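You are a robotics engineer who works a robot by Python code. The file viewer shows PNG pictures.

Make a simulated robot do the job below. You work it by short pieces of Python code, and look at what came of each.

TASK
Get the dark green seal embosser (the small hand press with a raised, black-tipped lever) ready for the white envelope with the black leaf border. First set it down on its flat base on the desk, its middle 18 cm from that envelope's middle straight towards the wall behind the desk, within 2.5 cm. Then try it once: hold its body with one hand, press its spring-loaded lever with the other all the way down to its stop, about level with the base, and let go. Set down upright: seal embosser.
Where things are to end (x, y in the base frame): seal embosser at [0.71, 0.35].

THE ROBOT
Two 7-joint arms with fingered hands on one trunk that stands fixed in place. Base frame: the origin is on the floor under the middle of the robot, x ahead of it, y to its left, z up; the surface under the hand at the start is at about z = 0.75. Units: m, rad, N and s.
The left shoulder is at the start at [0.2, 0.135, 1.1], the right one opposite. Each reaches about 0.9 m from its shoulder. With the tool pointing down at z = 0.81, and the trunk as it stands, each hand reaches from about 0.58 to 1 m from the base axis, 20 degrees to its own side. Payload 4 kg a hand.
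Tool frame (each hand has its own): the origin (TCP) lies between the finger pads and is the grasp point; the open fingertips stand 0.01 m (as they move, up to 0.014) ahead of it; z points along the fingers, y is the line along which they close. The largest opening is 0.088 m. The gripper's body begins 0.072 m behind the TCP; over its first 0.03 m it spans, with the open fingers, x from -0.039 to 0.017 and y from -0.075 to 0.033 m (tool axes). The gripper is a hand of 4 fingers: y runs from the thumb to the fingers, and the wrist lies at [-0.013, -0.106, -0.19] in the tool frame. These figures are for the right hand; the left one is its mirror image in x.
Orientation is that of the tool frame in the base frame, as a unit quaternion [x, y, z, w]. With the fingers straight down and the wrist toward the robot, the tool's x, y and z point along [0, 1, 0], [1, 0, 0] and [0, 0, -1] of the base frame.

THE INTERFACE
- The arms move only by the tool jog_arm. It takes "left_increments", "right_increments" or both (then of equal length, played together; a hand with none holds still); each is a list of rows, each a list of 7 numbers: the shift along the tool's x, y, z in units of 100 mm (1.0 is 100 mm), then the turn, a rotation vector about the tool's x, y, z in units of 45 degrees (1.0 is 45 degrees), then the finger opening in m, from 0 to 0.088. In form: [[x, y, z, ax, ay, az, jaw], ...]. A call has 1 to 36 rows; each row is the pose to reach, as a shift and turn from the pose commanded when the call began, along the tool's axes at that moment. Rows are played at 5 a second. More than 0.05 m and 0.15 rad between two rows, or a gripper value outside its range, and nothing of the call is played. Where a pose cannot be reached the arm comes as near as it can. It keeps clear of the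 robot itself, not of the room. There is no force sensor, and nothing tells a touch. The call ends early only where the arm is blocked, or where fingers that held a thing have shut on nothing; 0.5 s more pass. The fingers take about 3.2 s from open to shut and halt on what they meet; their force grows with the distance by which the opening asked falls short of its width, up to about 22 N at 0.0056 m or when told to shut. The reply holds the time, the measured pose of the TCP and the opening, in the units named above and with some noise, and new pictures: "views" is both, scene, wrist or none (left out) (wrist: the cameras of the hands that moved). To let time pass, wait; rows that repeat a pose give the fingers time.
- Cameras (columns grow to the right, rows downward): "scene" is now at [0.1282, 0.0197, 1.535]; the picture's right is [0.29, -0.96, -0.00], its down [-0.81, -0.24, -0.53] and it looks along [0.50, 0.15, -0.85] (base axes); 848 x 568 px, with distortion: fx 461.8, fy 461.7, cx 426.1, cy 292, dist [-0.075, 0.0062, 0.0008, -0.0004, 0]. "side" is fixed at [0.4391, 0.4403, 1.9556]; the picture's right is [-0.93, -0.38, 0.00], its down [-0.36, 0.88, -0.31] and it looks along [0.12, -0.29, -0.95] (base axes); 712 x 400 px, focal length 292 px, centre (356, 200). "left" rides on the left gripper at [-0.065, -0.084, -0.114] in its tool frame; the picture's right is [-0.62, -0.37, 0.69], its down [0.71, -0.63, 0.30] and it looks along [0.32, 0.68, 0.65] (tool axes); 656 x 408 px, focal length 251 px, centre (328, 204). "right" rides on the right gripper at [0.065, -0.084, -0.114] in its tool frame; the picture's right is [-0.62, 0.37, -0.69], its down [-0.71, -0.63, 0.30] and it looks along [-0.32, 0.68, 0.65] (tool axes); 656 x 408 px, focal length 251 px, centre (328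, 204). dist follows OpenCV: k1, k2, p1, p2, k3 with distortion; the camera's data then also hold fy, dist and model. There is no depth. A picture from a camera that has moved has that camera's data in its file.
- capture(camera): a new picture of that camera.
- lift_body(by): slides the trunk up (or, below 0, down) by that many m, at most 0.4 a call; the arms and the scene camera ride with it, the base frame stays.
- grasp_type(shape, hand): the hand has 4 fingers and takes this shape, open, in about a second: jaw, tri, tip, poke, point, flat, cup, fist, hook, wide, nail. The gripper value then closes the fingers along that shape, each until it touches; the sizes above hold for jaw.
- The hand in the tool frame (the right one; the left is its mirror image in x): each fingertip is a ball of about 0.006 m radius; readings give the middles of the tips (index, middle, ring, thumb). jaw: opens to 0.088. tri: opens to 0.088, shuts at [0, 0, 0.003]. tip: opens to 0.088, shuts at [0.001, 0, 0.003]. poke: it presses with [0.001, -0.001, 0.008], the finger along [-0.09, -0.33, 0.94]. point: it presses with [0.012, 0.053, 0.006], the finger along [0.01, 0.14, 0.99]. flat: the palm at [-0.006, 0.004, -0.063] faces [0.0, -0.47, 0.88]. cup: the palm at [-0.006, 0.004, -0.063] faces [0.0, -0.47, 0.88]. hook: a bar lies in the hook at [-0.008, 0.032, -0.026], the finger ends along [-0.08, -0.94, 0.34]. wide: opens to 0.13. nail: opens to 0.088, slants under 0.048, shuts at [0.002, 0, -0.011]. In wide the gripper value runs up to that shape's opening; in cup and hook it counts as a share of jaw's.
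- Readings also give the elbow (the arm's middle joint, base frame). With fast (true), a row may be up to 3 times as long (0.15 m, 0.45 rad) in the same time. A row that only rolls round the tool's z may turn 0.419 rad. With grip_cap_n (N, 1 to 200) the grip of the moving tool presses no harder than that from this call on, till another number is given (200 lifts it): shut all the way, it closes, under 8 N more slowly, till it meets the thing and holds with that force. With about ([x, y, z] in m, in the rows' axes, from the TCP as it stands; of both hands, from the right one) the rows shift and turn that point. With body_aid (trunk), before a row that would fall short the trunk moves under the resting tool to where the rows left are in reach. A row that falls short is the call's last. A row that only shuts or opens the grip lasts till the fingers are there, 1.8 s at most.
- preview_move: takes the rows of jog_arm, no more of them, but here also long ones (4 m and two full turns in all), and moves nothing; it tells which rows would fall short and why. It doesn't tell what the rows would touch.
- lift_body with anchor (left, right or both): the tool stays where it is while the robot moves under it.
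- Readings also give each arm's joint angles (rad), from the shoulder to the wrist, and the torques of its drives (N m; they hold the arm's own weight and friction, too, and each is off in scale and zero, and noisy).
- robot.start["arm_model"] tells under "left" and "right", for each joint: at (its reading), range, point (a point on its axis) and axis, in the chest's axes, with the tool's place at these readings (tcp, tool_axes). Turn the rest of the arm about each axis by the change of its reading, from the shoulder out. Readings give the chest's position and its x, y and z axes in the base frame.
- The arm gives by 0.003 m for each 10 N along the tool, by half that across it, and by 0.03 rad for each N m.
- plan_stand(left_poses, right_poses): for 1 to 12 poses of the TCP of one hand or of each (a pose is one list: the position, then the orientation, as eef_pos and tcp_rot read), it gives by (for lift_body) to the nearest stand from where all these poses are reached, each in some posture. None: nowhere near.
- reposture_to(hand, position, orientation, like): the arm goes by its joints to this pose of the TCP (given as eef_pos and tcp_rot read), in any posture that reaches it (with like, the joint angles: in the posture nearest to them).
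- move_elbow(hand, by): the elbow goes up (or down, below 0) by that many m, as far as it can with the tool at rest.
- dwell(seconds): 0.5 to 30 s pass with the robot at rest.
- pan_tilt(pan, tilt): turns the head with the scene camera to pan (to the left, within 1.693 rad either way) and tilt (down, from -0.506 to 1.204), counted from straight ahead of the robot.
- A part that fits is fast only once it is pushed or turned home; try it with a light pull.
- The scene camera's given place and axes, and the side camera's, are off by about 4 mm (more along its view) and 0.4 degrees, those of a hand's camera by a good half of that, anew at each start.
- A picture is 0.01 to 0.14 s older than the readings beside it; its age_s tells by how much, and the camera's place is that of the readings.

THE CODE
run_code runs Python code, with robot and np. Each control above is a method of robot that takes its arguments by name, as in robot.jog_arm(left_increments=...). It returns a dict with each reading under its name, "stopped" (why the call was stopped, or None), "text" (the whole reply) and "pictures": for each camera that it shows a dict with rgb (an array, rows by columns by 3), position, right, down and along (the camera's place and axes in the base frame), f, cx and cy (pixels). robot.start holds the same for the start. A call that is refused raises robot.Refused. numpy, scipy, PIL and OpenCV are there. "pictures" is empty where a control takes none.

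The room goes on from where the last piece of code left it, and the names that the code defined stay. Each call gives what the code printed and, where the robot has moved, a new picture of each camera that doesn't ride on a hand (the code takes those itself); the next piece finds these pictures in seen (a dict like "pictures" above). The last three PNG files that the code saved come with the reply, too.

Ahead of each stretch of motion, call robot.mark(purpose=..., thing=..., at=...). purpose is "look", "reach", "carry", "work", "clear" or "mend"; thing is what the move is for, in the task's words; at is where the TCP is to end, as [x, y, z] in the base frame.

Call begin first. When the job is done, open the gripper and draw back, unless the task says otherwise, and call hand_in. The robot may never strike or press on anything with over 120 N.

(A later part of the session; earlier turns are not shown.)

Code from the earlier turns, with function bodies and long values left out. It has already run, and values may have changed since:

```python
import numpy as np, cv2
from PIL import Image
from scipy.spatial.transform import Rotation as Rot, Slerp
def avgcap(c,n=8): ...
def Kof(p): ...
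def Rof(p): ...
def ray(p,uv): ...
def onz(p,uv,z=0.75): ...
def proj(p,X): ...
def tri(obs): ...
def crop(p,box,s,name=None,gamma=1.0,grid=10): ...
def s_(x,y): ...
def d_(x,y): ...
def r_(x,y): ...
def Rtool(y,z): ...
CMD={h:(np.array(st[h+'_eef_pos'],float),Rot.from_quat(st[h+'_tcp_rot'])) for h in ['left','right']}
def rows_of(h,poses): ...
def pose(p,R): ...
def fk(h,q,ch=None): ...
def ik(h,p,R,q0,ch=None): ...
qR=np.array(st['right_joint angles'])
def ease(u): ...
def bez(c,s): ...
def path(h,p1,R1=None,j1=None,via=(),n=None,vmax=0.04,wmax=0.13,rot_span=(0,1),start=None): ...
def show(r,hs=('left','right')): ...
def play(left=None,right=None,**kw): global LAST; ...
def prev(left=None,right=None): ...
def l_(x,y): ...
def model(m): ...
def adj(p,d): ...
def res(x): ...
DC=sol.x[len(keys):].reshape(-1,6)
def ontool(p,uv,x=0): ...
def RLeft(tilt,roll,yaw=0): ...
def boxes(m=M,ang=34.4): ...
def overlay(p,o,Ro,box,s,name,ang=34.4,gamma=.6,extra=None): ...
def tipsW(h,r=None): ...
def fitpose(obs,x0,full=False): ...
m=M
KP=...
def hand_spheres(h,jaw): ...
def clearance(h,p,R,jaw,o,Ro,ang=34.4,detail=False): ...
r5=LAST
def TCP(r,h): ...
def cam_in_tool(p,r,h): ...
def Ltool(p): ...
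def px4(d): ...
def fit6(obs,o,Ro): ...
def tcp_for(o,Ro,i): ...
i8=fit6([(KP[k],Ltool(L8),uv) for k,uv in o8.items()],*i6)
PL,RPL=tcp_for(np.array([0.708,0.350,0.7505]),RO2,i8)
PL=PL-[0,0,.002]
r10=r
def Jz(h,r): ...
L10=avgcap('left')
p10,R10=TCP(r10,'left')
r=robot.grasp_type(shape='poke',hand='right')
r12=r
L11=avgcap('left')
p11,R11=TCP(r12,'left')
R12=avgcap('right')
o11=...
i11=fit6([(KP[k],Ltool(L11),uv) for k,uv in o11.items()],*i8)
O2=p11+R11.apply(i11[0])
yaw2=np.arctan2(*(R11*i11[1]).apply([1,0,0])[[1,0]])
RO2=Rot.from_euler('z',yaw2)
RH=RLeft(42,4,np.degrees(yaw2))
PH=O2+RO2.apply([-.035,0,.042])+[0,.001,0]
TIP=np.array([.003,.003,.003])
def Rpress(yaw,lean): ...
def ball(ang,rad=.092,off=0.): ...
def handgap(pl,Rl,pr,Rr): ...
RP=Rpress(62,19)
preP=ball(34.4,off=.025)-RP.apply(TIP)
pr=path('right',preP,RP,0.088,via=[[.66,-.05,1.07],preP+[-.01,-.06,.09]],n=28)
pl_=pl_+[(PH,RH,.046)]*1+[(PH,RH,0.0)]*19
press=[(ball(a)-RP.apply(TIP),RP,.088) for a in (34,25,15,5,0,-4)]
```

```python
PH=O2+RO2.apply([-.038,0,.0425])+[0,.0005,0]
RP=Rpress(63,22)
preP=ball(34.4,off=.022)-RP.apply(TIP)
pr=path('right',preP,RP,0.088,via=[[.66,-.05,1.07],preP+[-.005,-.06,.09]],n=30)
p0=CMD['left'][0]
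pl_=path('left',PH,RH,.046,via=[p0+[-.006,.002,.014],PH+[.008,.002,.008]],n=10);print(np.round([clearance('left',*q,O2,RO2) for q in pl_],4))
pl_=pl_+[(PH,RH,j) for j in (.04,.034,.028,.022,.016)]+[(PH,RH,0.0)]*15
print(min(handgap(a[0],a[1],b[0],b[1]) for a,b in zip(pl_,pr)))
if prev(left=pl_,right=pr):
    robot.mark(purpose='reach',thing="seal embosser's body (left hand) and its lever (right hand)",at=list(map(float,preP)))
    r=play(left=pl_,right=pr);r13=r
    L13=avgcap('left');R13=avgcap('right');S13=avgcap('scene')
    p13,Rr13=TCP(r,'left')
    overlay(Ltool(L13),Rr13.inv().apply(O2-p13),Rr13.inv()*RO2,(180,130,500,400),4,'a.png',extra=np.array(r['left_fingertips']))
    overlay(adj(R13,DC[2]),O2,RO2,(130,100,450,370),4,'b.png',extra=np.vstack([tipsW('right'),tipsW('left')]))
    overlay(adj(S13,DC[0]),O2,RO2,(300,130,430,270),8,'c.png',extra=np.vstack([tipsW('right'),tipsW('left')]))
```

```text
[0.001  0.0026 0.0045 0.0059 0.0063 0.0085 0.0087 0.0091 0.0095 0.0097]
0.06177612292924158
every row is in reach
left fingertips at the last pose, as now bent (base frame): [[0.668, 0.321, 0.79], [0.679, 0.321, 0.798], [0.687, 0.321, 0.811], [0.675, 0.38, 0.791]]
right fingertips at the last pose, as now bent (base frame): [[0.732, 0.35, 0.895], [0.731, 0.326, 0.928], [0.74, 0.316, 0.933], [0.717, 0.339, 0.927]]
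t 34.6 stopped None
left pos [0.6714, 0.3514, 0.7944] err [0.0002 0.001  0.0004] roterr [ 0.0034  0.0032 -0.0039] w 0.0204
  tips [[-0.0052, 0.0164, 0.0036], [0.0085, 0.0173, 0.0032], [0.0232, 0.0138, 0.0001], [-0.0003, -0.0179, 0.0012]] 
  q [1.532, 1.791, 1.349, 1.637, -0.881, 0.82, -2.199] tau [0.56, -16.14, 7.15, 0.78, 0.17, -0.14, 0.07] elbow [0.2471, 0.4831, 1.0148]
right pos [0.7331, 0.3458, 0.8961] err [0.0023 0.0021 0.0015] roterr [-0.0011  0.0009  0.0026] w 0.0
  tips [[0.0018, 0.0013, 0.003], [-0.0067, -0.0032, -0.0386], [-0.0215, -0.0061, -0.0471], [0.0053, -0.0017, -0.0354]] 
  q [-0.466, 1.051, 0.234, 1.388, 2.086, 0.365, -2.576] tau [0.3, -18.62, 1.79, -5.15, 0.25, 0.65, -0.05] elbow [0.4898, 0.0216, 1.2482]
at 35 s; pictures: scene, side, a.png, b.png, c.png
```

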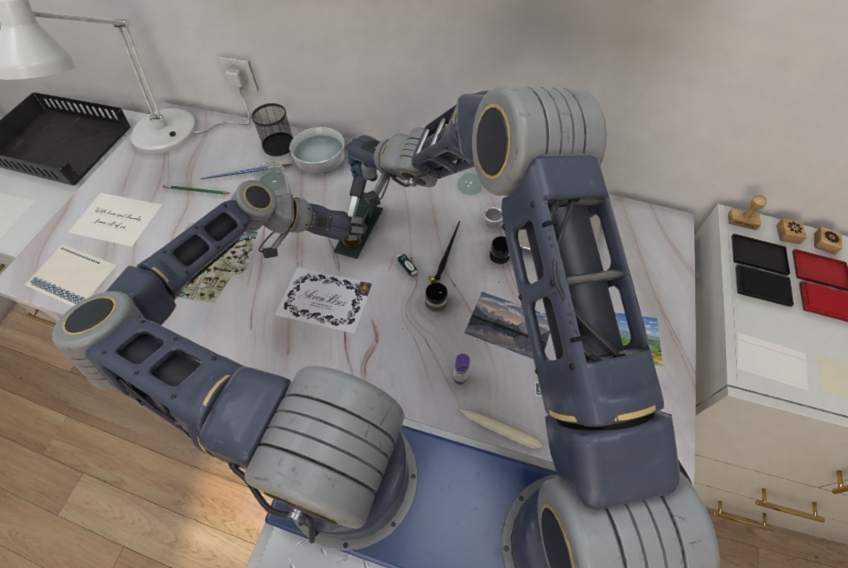

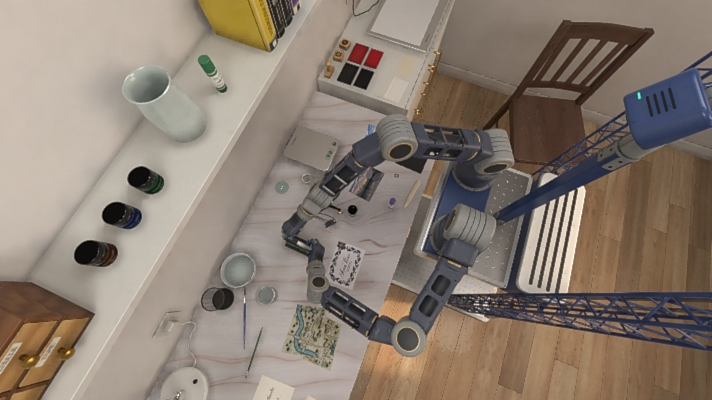

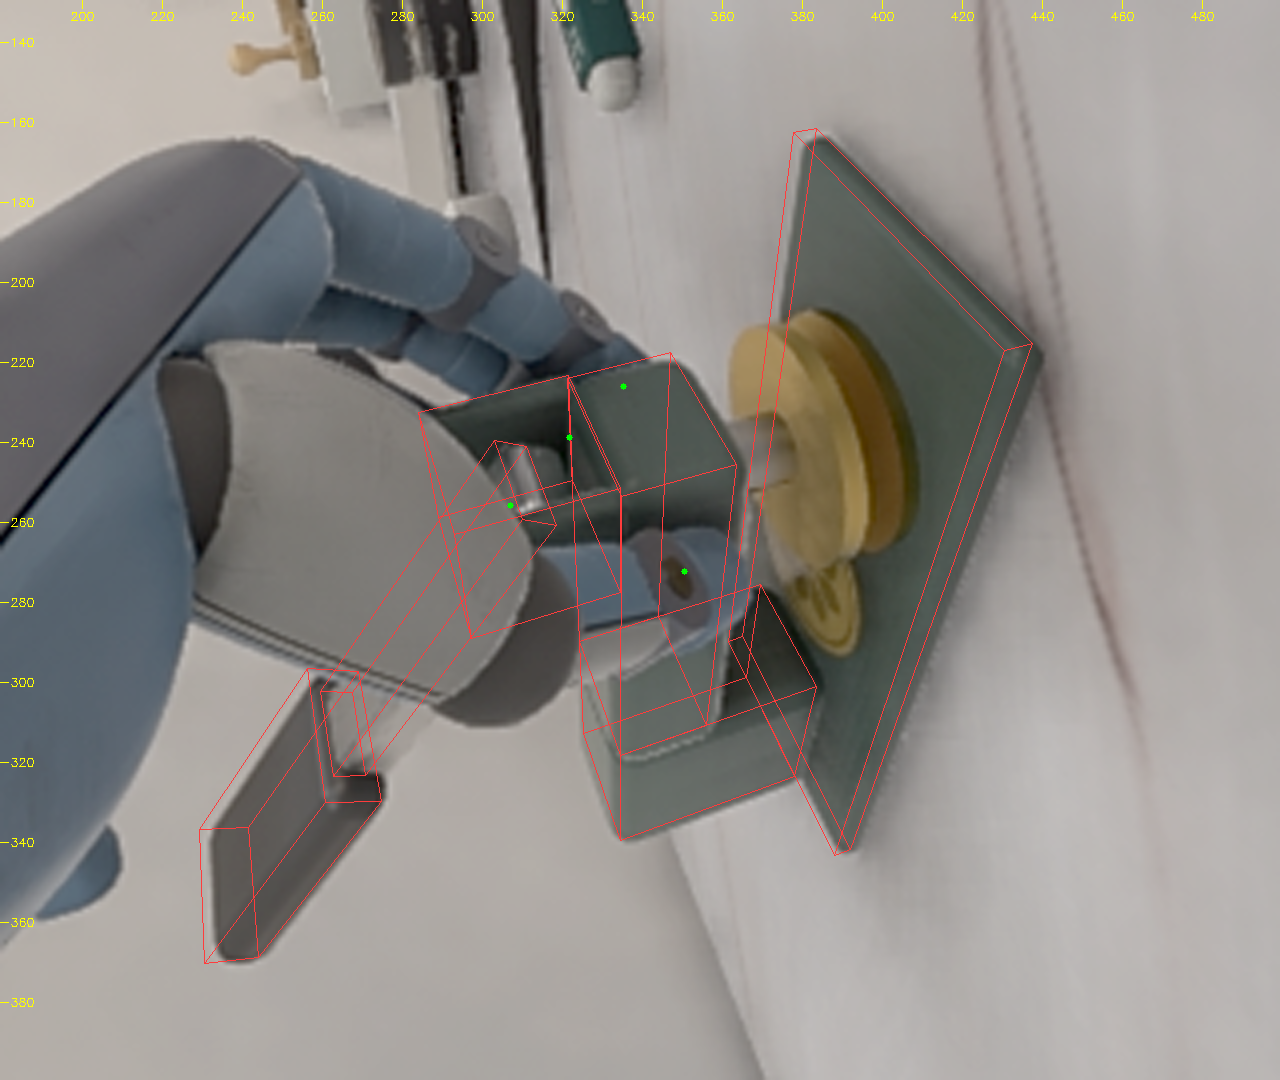

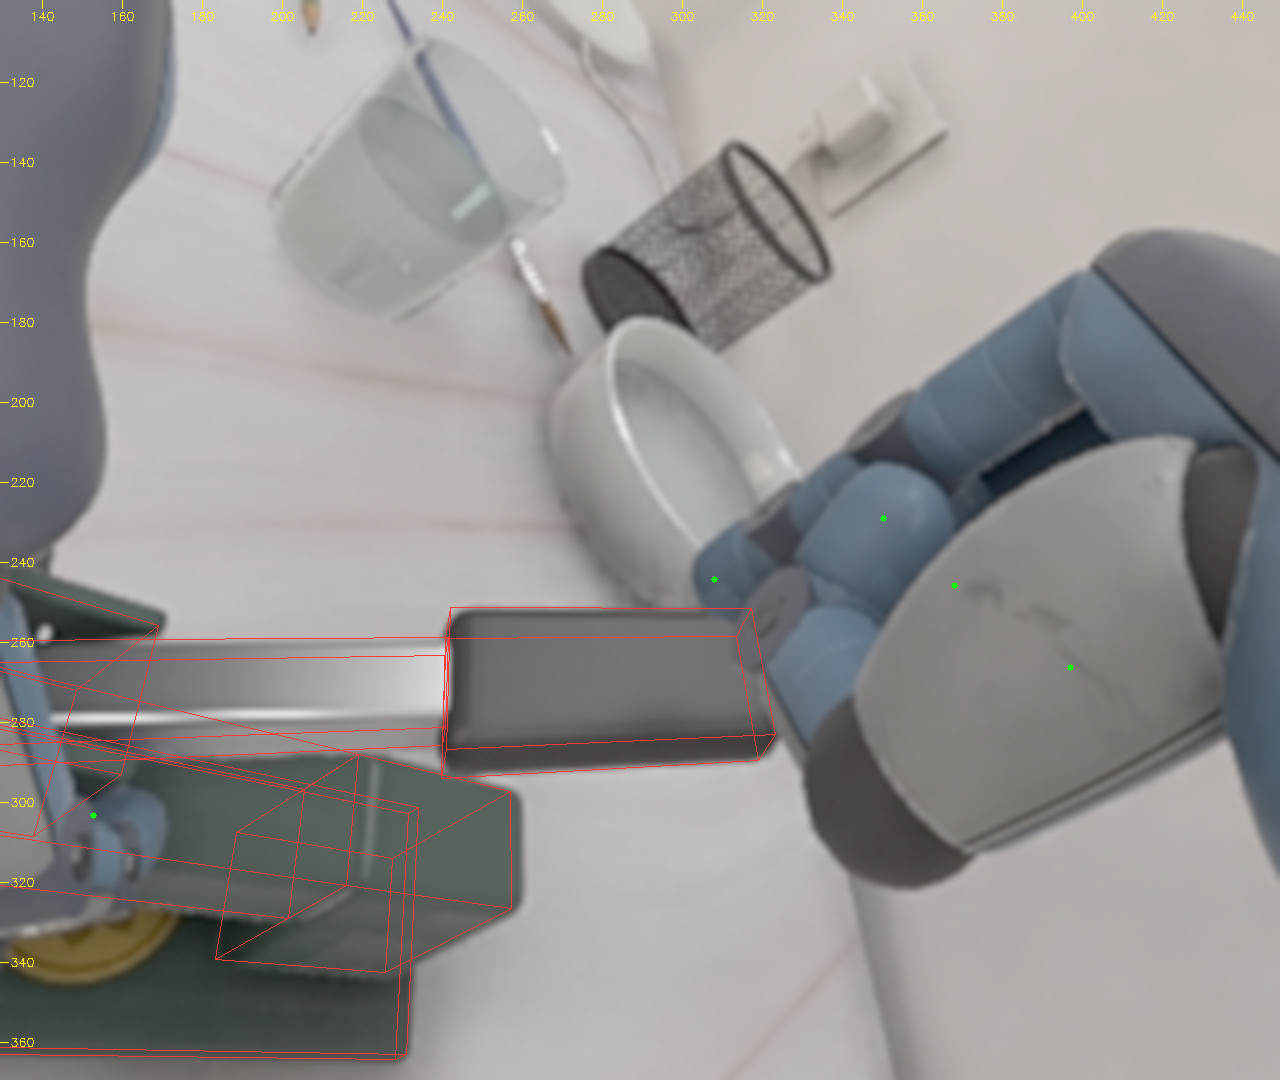

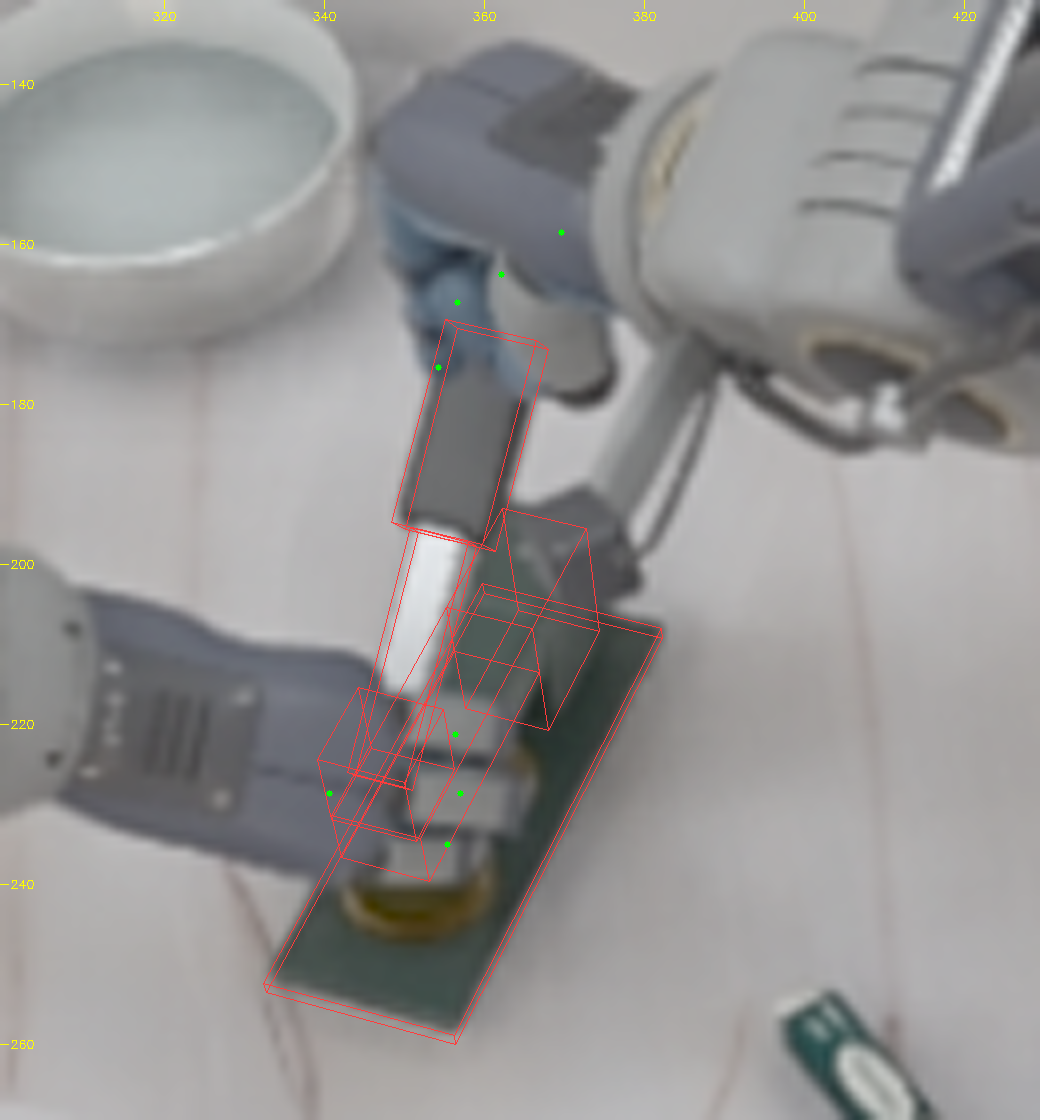

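```python
print('tip in embosser frame',RO2.inv().apply(tipsW('right')[0]-O2))
TIP=np.array([.002,.0015,.003]);ERR=np.array([.002,.002,.001])
def ppose(a,off=0.): return (ball(a,.093,off)-RP.apply(TIP)-ERR,RP,0.088)
ps=[ppose(34.4,o) for o in (.018,.011,.004)]+[ppose(a) for a in (33,29.5,26,22.5,19,15.5,12,9,6,3.5,1.5,0)]
if prev(right=ps):
    robot.mark(purpose='work',thing="seal embosser's lever",at=list(map(float,ps[-1][0])))
    r=play(right=ps);r14=r
def force(r,r0=r13,h='right'):
    J=Jz(h,r);d=np.array(r[h+'_joint torques'])-np.array(r0[h+'_joint torques'])
    return np.linalg.lstsq(J,d,rcond=None)[0]
def look(r,ang):
    Lx=avgcap('left');Rx=avgcap('right');pp,RR=TCP(r,'left')
    overlay(Ltool(Lx),RR.inv().apply(O2-pp),RR.inv()*RO2,(230,190,450,408),5,'a.png',ang=ang,extra=RR.inv().apply(tipsW('right',r)[:1]-pp))
    overlay(adj(Rx,DC[2]),O2,RO2,(60,130,400,400),4,'b.png',ang=ang,extra=tipsW('right',r)[:1])
    print('tip',RO2.inv().apply(tipsW('right',r)[0]-O2),'force',force(r),'left w',r['left_grip_width']);return Lx,Rx
L14,R14=look(r,0)
```

```text
tip in embosser frame [0.0234 0.0002 0.1423]
every row is in reach
right fingertips at the last pose, as now bent (base frame): [[0.764, 0.346, 0.826], [0.763, 0.324, 0.863], [0.773, 0.313, 0.87], [0.753, 0.332, 0.86]]
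t 38.1 stopped None
right pos [0.7661, 0.3433, 0.8365] err [0.0019 0.0008 0.0106] roterr [ 0.0083 -0.0038  0.0041] w 0.0
  tips [[0.0022, -0.0005, 0.0022], [-0.0067, -0.0032, -0.0386], [-0.0215, -0.0061, -0.0471], [0.0045, -0.003, -0.0352]] 
  q [-0.436, 1.248, 0.255, 1.178, 1.95, 0.375, -2.508] tau [2.34, -10.45, -1.31, -2.29, -0.19, -1.56, -0.29] elbow [0.5197, 0.0215, 1.1813]
tip [ 0.0552 -0.0031  0.0828] force [  5.0189   0.9043 -13.1939] left w 0.0201
at 38 s; pictures: scene, side, a.png, b.png
```

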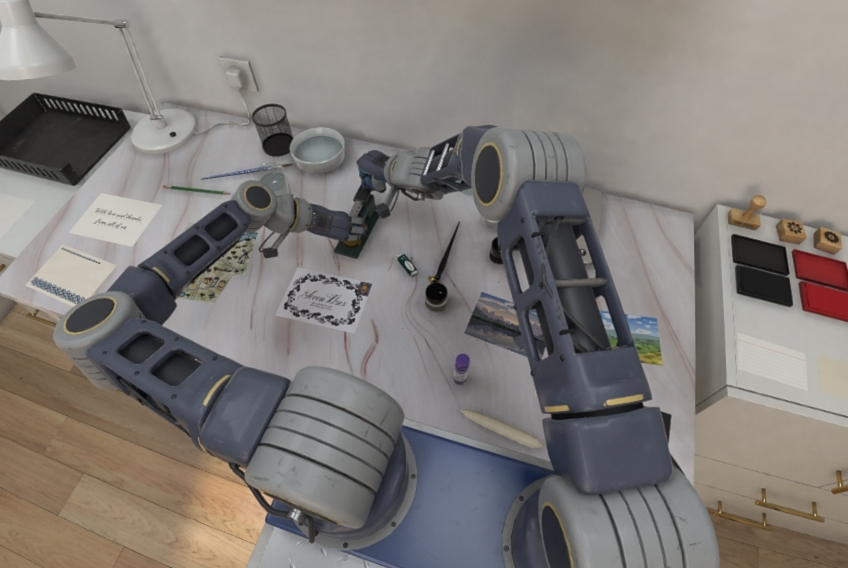

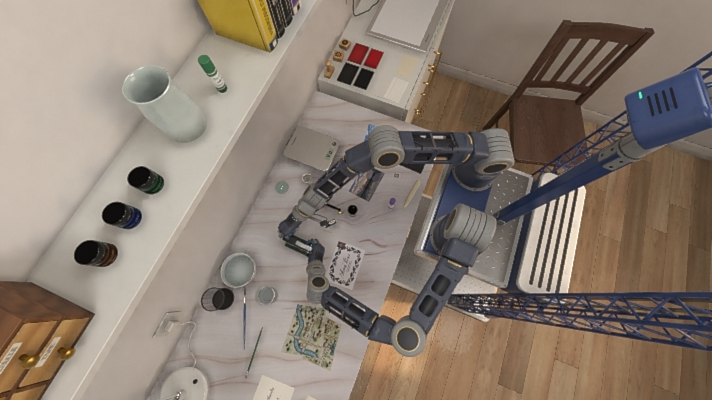

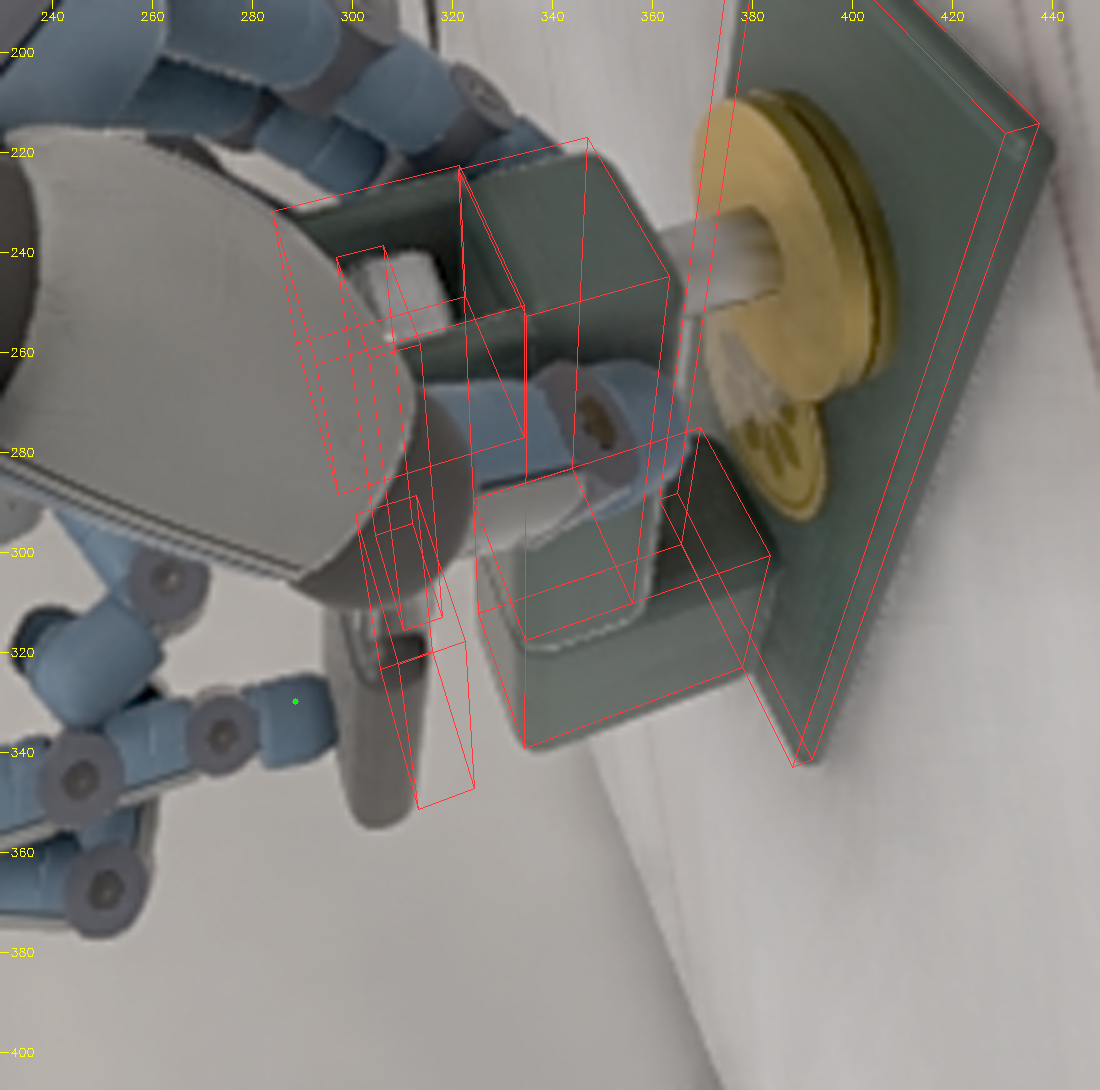

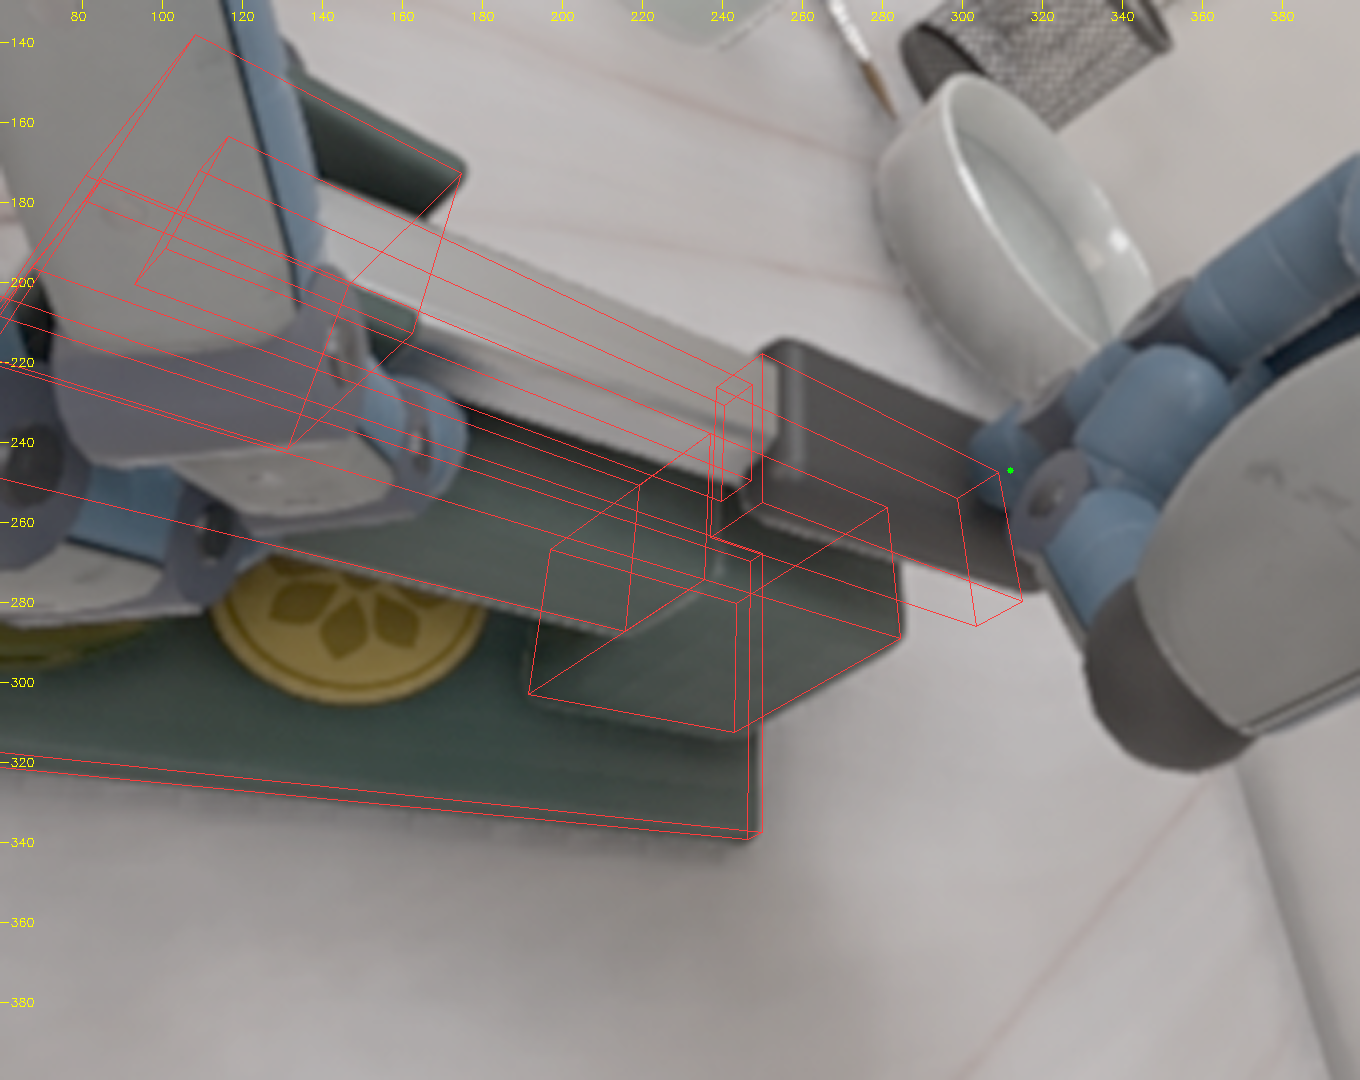

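```python
p0=CMD['right'][0]
ps=path('right',p0+[0,.0015,-.012],n=5)
robot.mark(purpose='work',thing="seal embosser's lever",at=list(map(float,ps[-1][0])))
r=play(right=ps);r15=r
L15,R15=look(r,0)
```

```text
t 39.5 stopped None
right pos [0.7662, 0.3443, 0.8277] err [0.002  0.0003 0.0138] roterr [ 0.0108 -0.0036 -0.0001] w 0.0
  tips [[0.0016, 0.0016, 0.0032], [-0.0067, -0.0032, -0.0386], [-0.0215, -0.0061, -0.0471], [0.0045, -0.003, -0.0352]] 
  q [-0.44, 1.272, 0.25, 1.159, 1.967, 0.386, -2.525] tau [-0.56, -7.87, -0.58, -0.05, -0.36, -1.42, -0.32] elbow [0.5191, 0.0218, 1.1715]
tip [ 0.0569 -0.0002  0.0739] force [  1.1481   2.3468 -15.8409] left w 0.0202
at 40 s; pictures: scene, side, a.png, b.png
```

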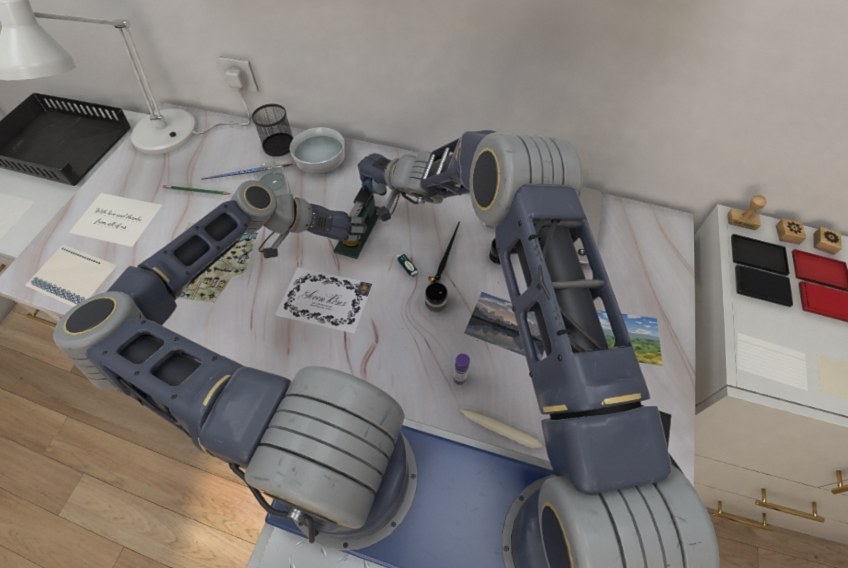

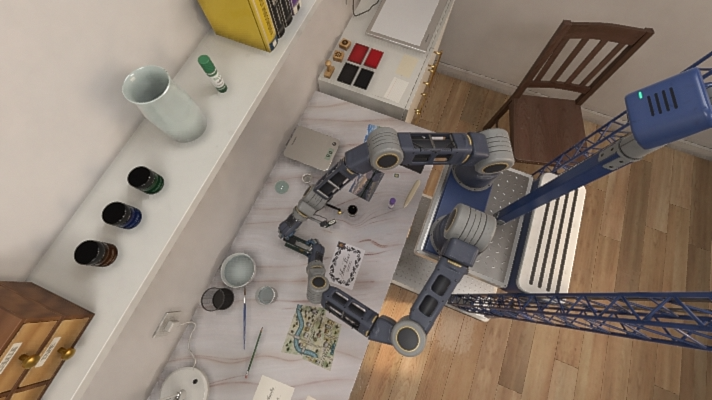

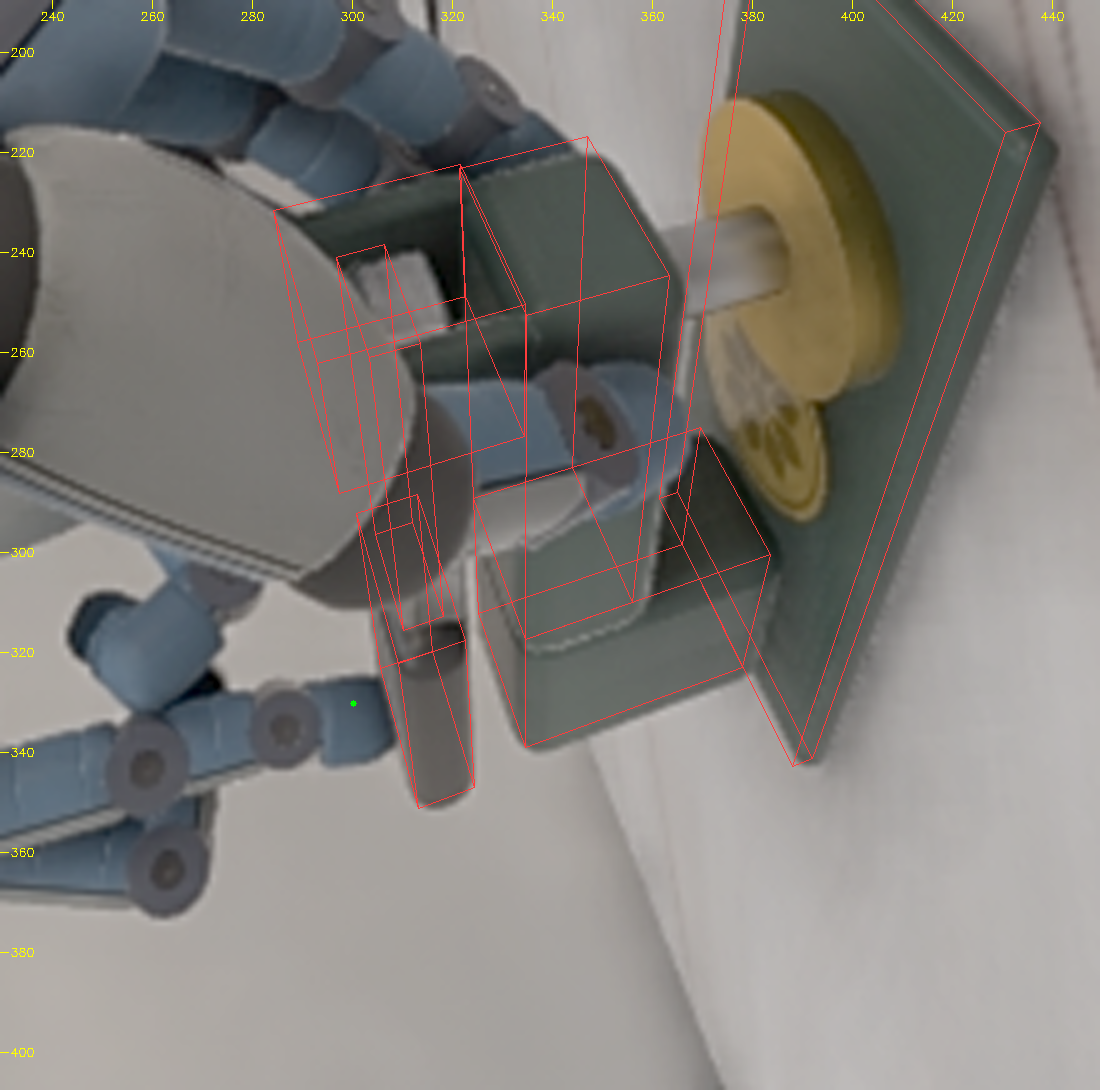

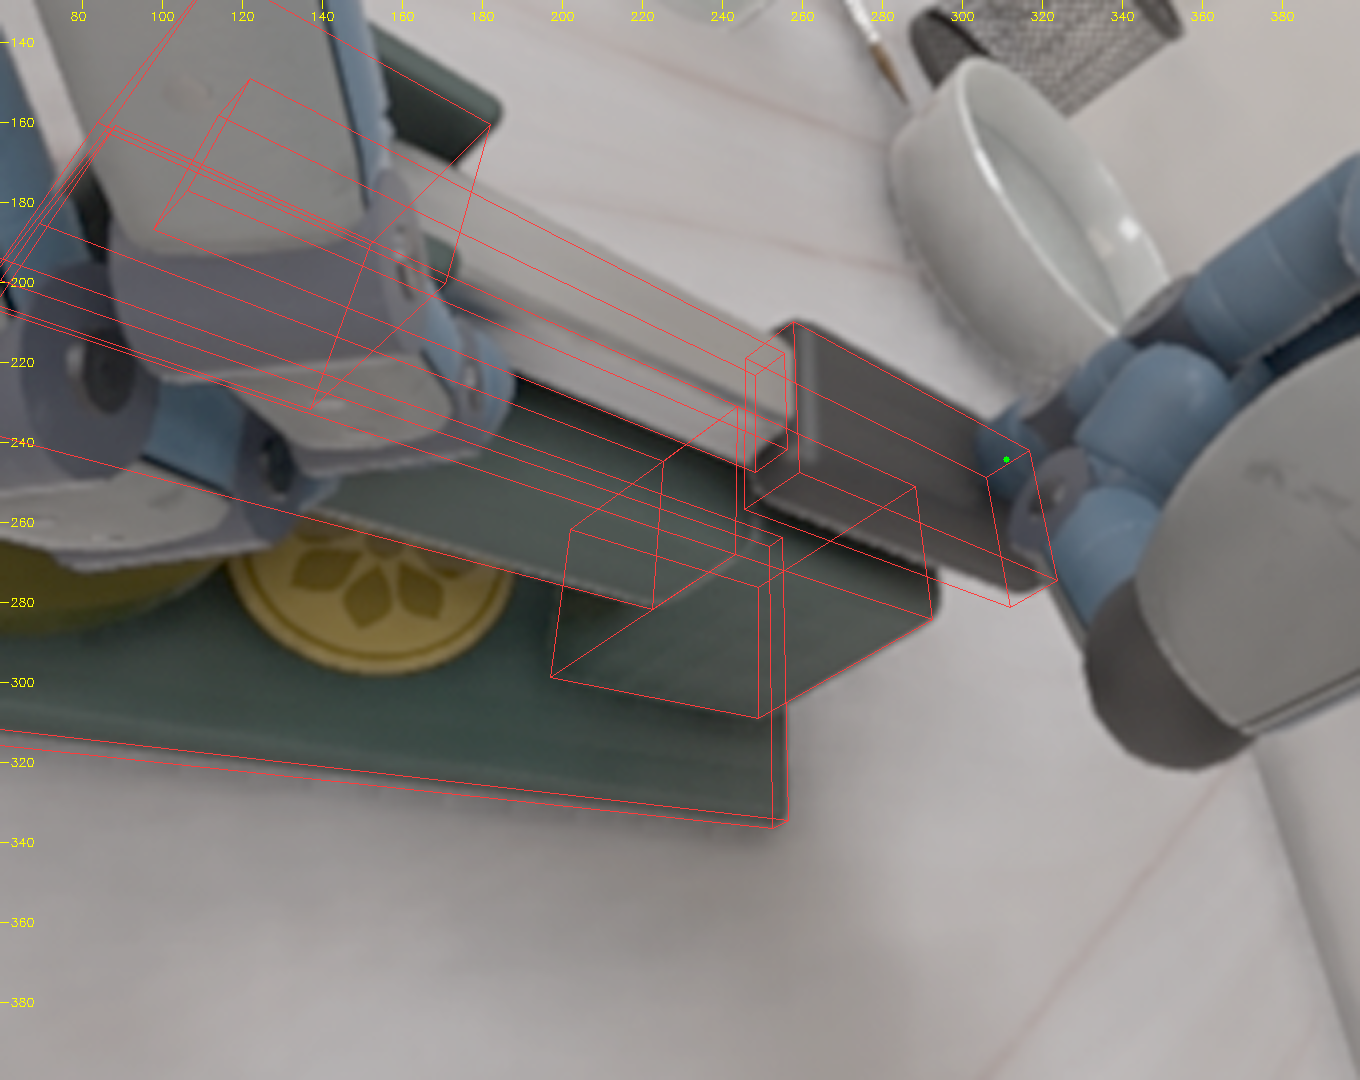

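```python
p0=CMD['right'][0]
ps=path('right',p0+[0,0,-.006],n=3)
robot.mark(purpose='work',thing="seal embosser's lever",at=list(map(float,ps[-1][0])))
r=play(right=ps);r16=r
L16,R16=look(r,0)
Image.fromarray(np.hstack([crop(x,(280,290,360,365),6,None,.6) for x in (L14,L15,L16)])).save('b.png')
```

```text
t 40.6 stopped None
right pos [0.7668, 0.3461, 0.8258] err [0.0026 0.0021 0.0179] roterr [ 0.0159 -0.0072  0.0017] w 0.0
  tips [[0.0014, 0.0031, 0.0033], [-0.0067, -0.0032, -0.0386], [-0.0215, -0.0061, -0.0471], [0.0045, -0.003, -0.0352]] 
  q [-0.442, 1.279, 0.248, 1.152, 1.977, 0.393, -2.534] tau [-1.41, -3.53, -1.18, 2.49, -0.72, -2.35, -0.31] elbow [0.5186, 0.025, 1.1705]
tip [0.0582 0.0028 0.0725] force [ -0.2011   2.6205 -21.5003] left w 0.02
at 41 s; pictures: scene, side, a.png, b.png
```

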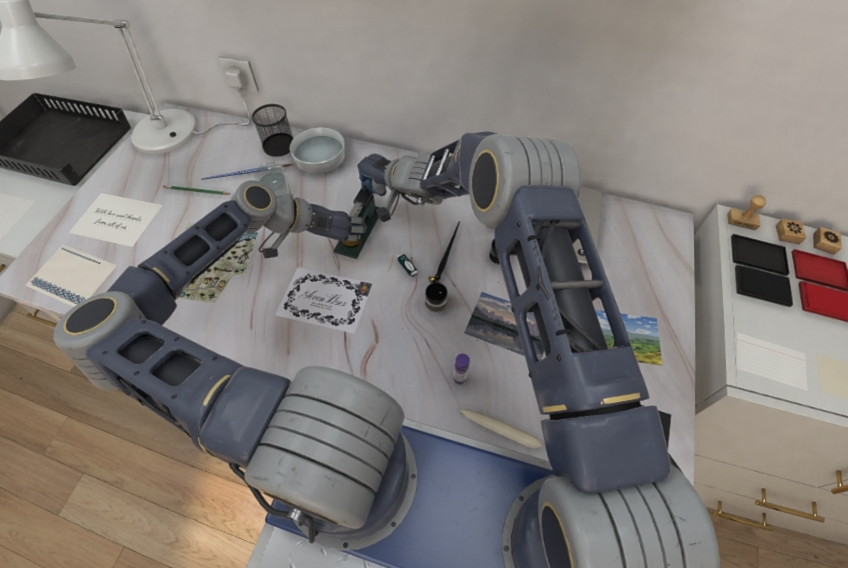

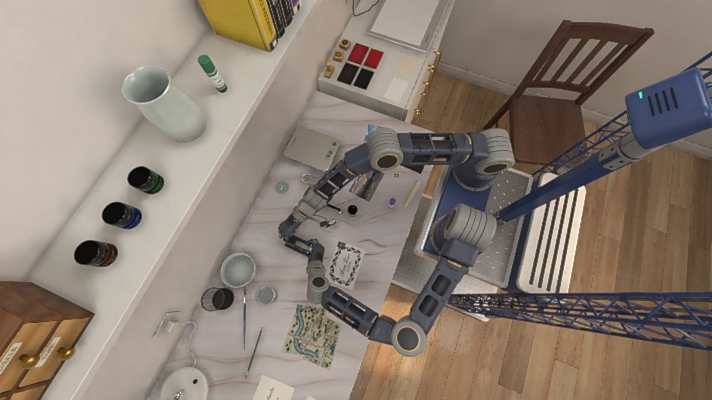

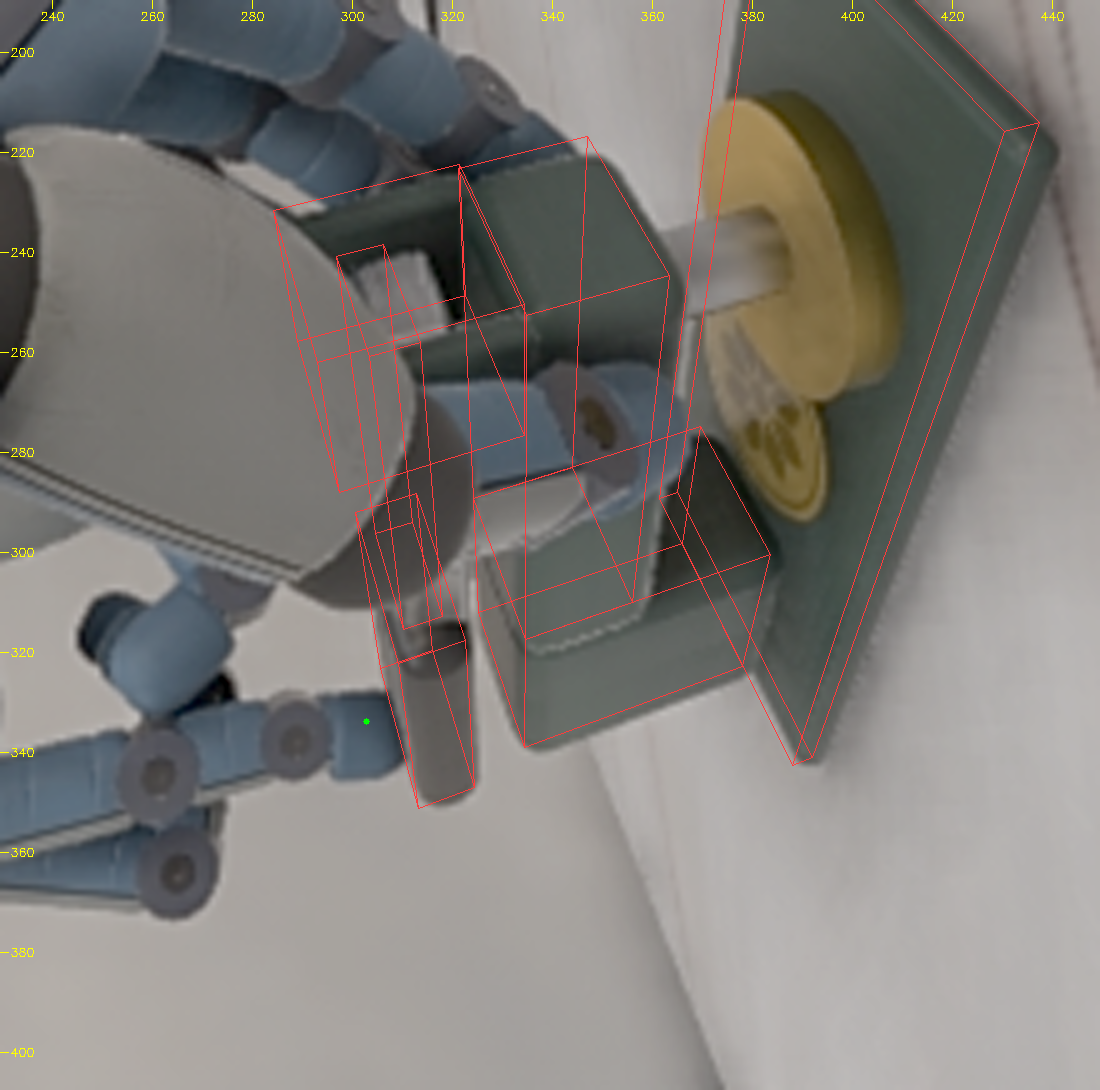

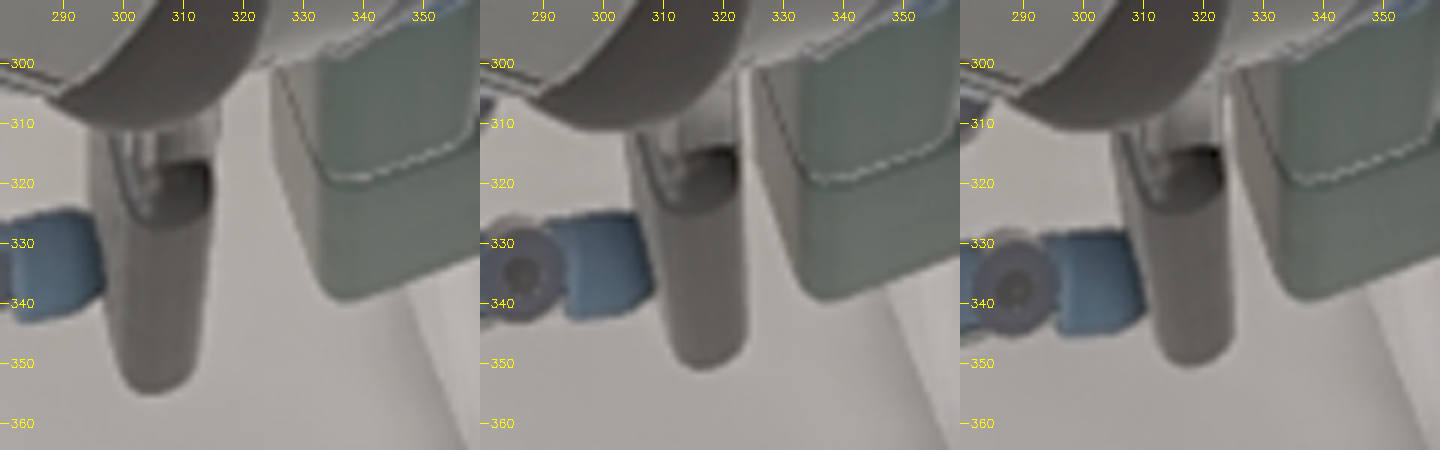

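```python
p0=CMD['right'][0]
ps=[(p0+[0,-.0005,.004],RP,.088),(p0+[0,-.001,.011],RP,.088)]+[ppose(a) for a in (1,6.5,12,18,24,30)]+[ppose(34.4,.003),ppose(34.4,.015)]
q=ps[-1][0];end=np.array([.69,.20,.98])
ss=[.09,.2,.33,.47,.61,.74,.85,.93,.98,1]
ps+=[(bez([q,q+[-.02,0,.045],end+[0,.06,0],end],s),RP,.088) for s in ss]
print(np.round(np.linalg.norm(np.diff([x[0] for x in ps],axis=0),axis=1),3),min(handgap(PH,RH,x[0],x[1]) for x in ps))
if prev(right=ps):
    robot.mark(purpose='clear',thing="seal embosser's lever",at=list(map(float,end)))
    r=play(right=ps);r17=r
    Lx=avgcap('left');pp,RR=TCP(r,'left')
    overlay(Ltool(Lx),RR.inv().apply(O2-pp),RR.inv()*RO2,(180,130,500,400),4,'a.png')
```

```text
[0.007 0.009 0.009 0.009 0.01  0.01  0.01  0.01  0.012 0.013 0.018 0.023
 0.027 0.029 0.027 0.022 0.016 0.009 0.004] 0.04823436668008327
every row is in reach
right fingertips at the last pose, as now bent (base frame): [[0.691, 0.204, 0.981], [0.688, 0.182, 1.017], [0.698, 0.17, 1.024], [0.678, 0.188, 1.014]]
t 45.5 stopped None
right pos [0.6904, 0.2004, 0.9824] err [0.0004 0.0004 0.0024] roterr [-0.0014 -0.0006  0.0003] w 0.0
  tips [[0.0019, 0.0007, 0.0032], [-0.0067, -0.0032, -0.0386], [-0.0215, -0.0061, -0.0471], [0.0045, -0.003, -0.0352]] 
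  q [-0.223, 0.665, 0.23, 1.887, 1.991, 0.541, -2.585] tau [0.67, -14.13, 1.59, -4.74, 0.27, 0.59, 0.02] elbow [0.4407, -0.0701, 1.3594]
at 46 s; pictures: scene, side, a.png
```

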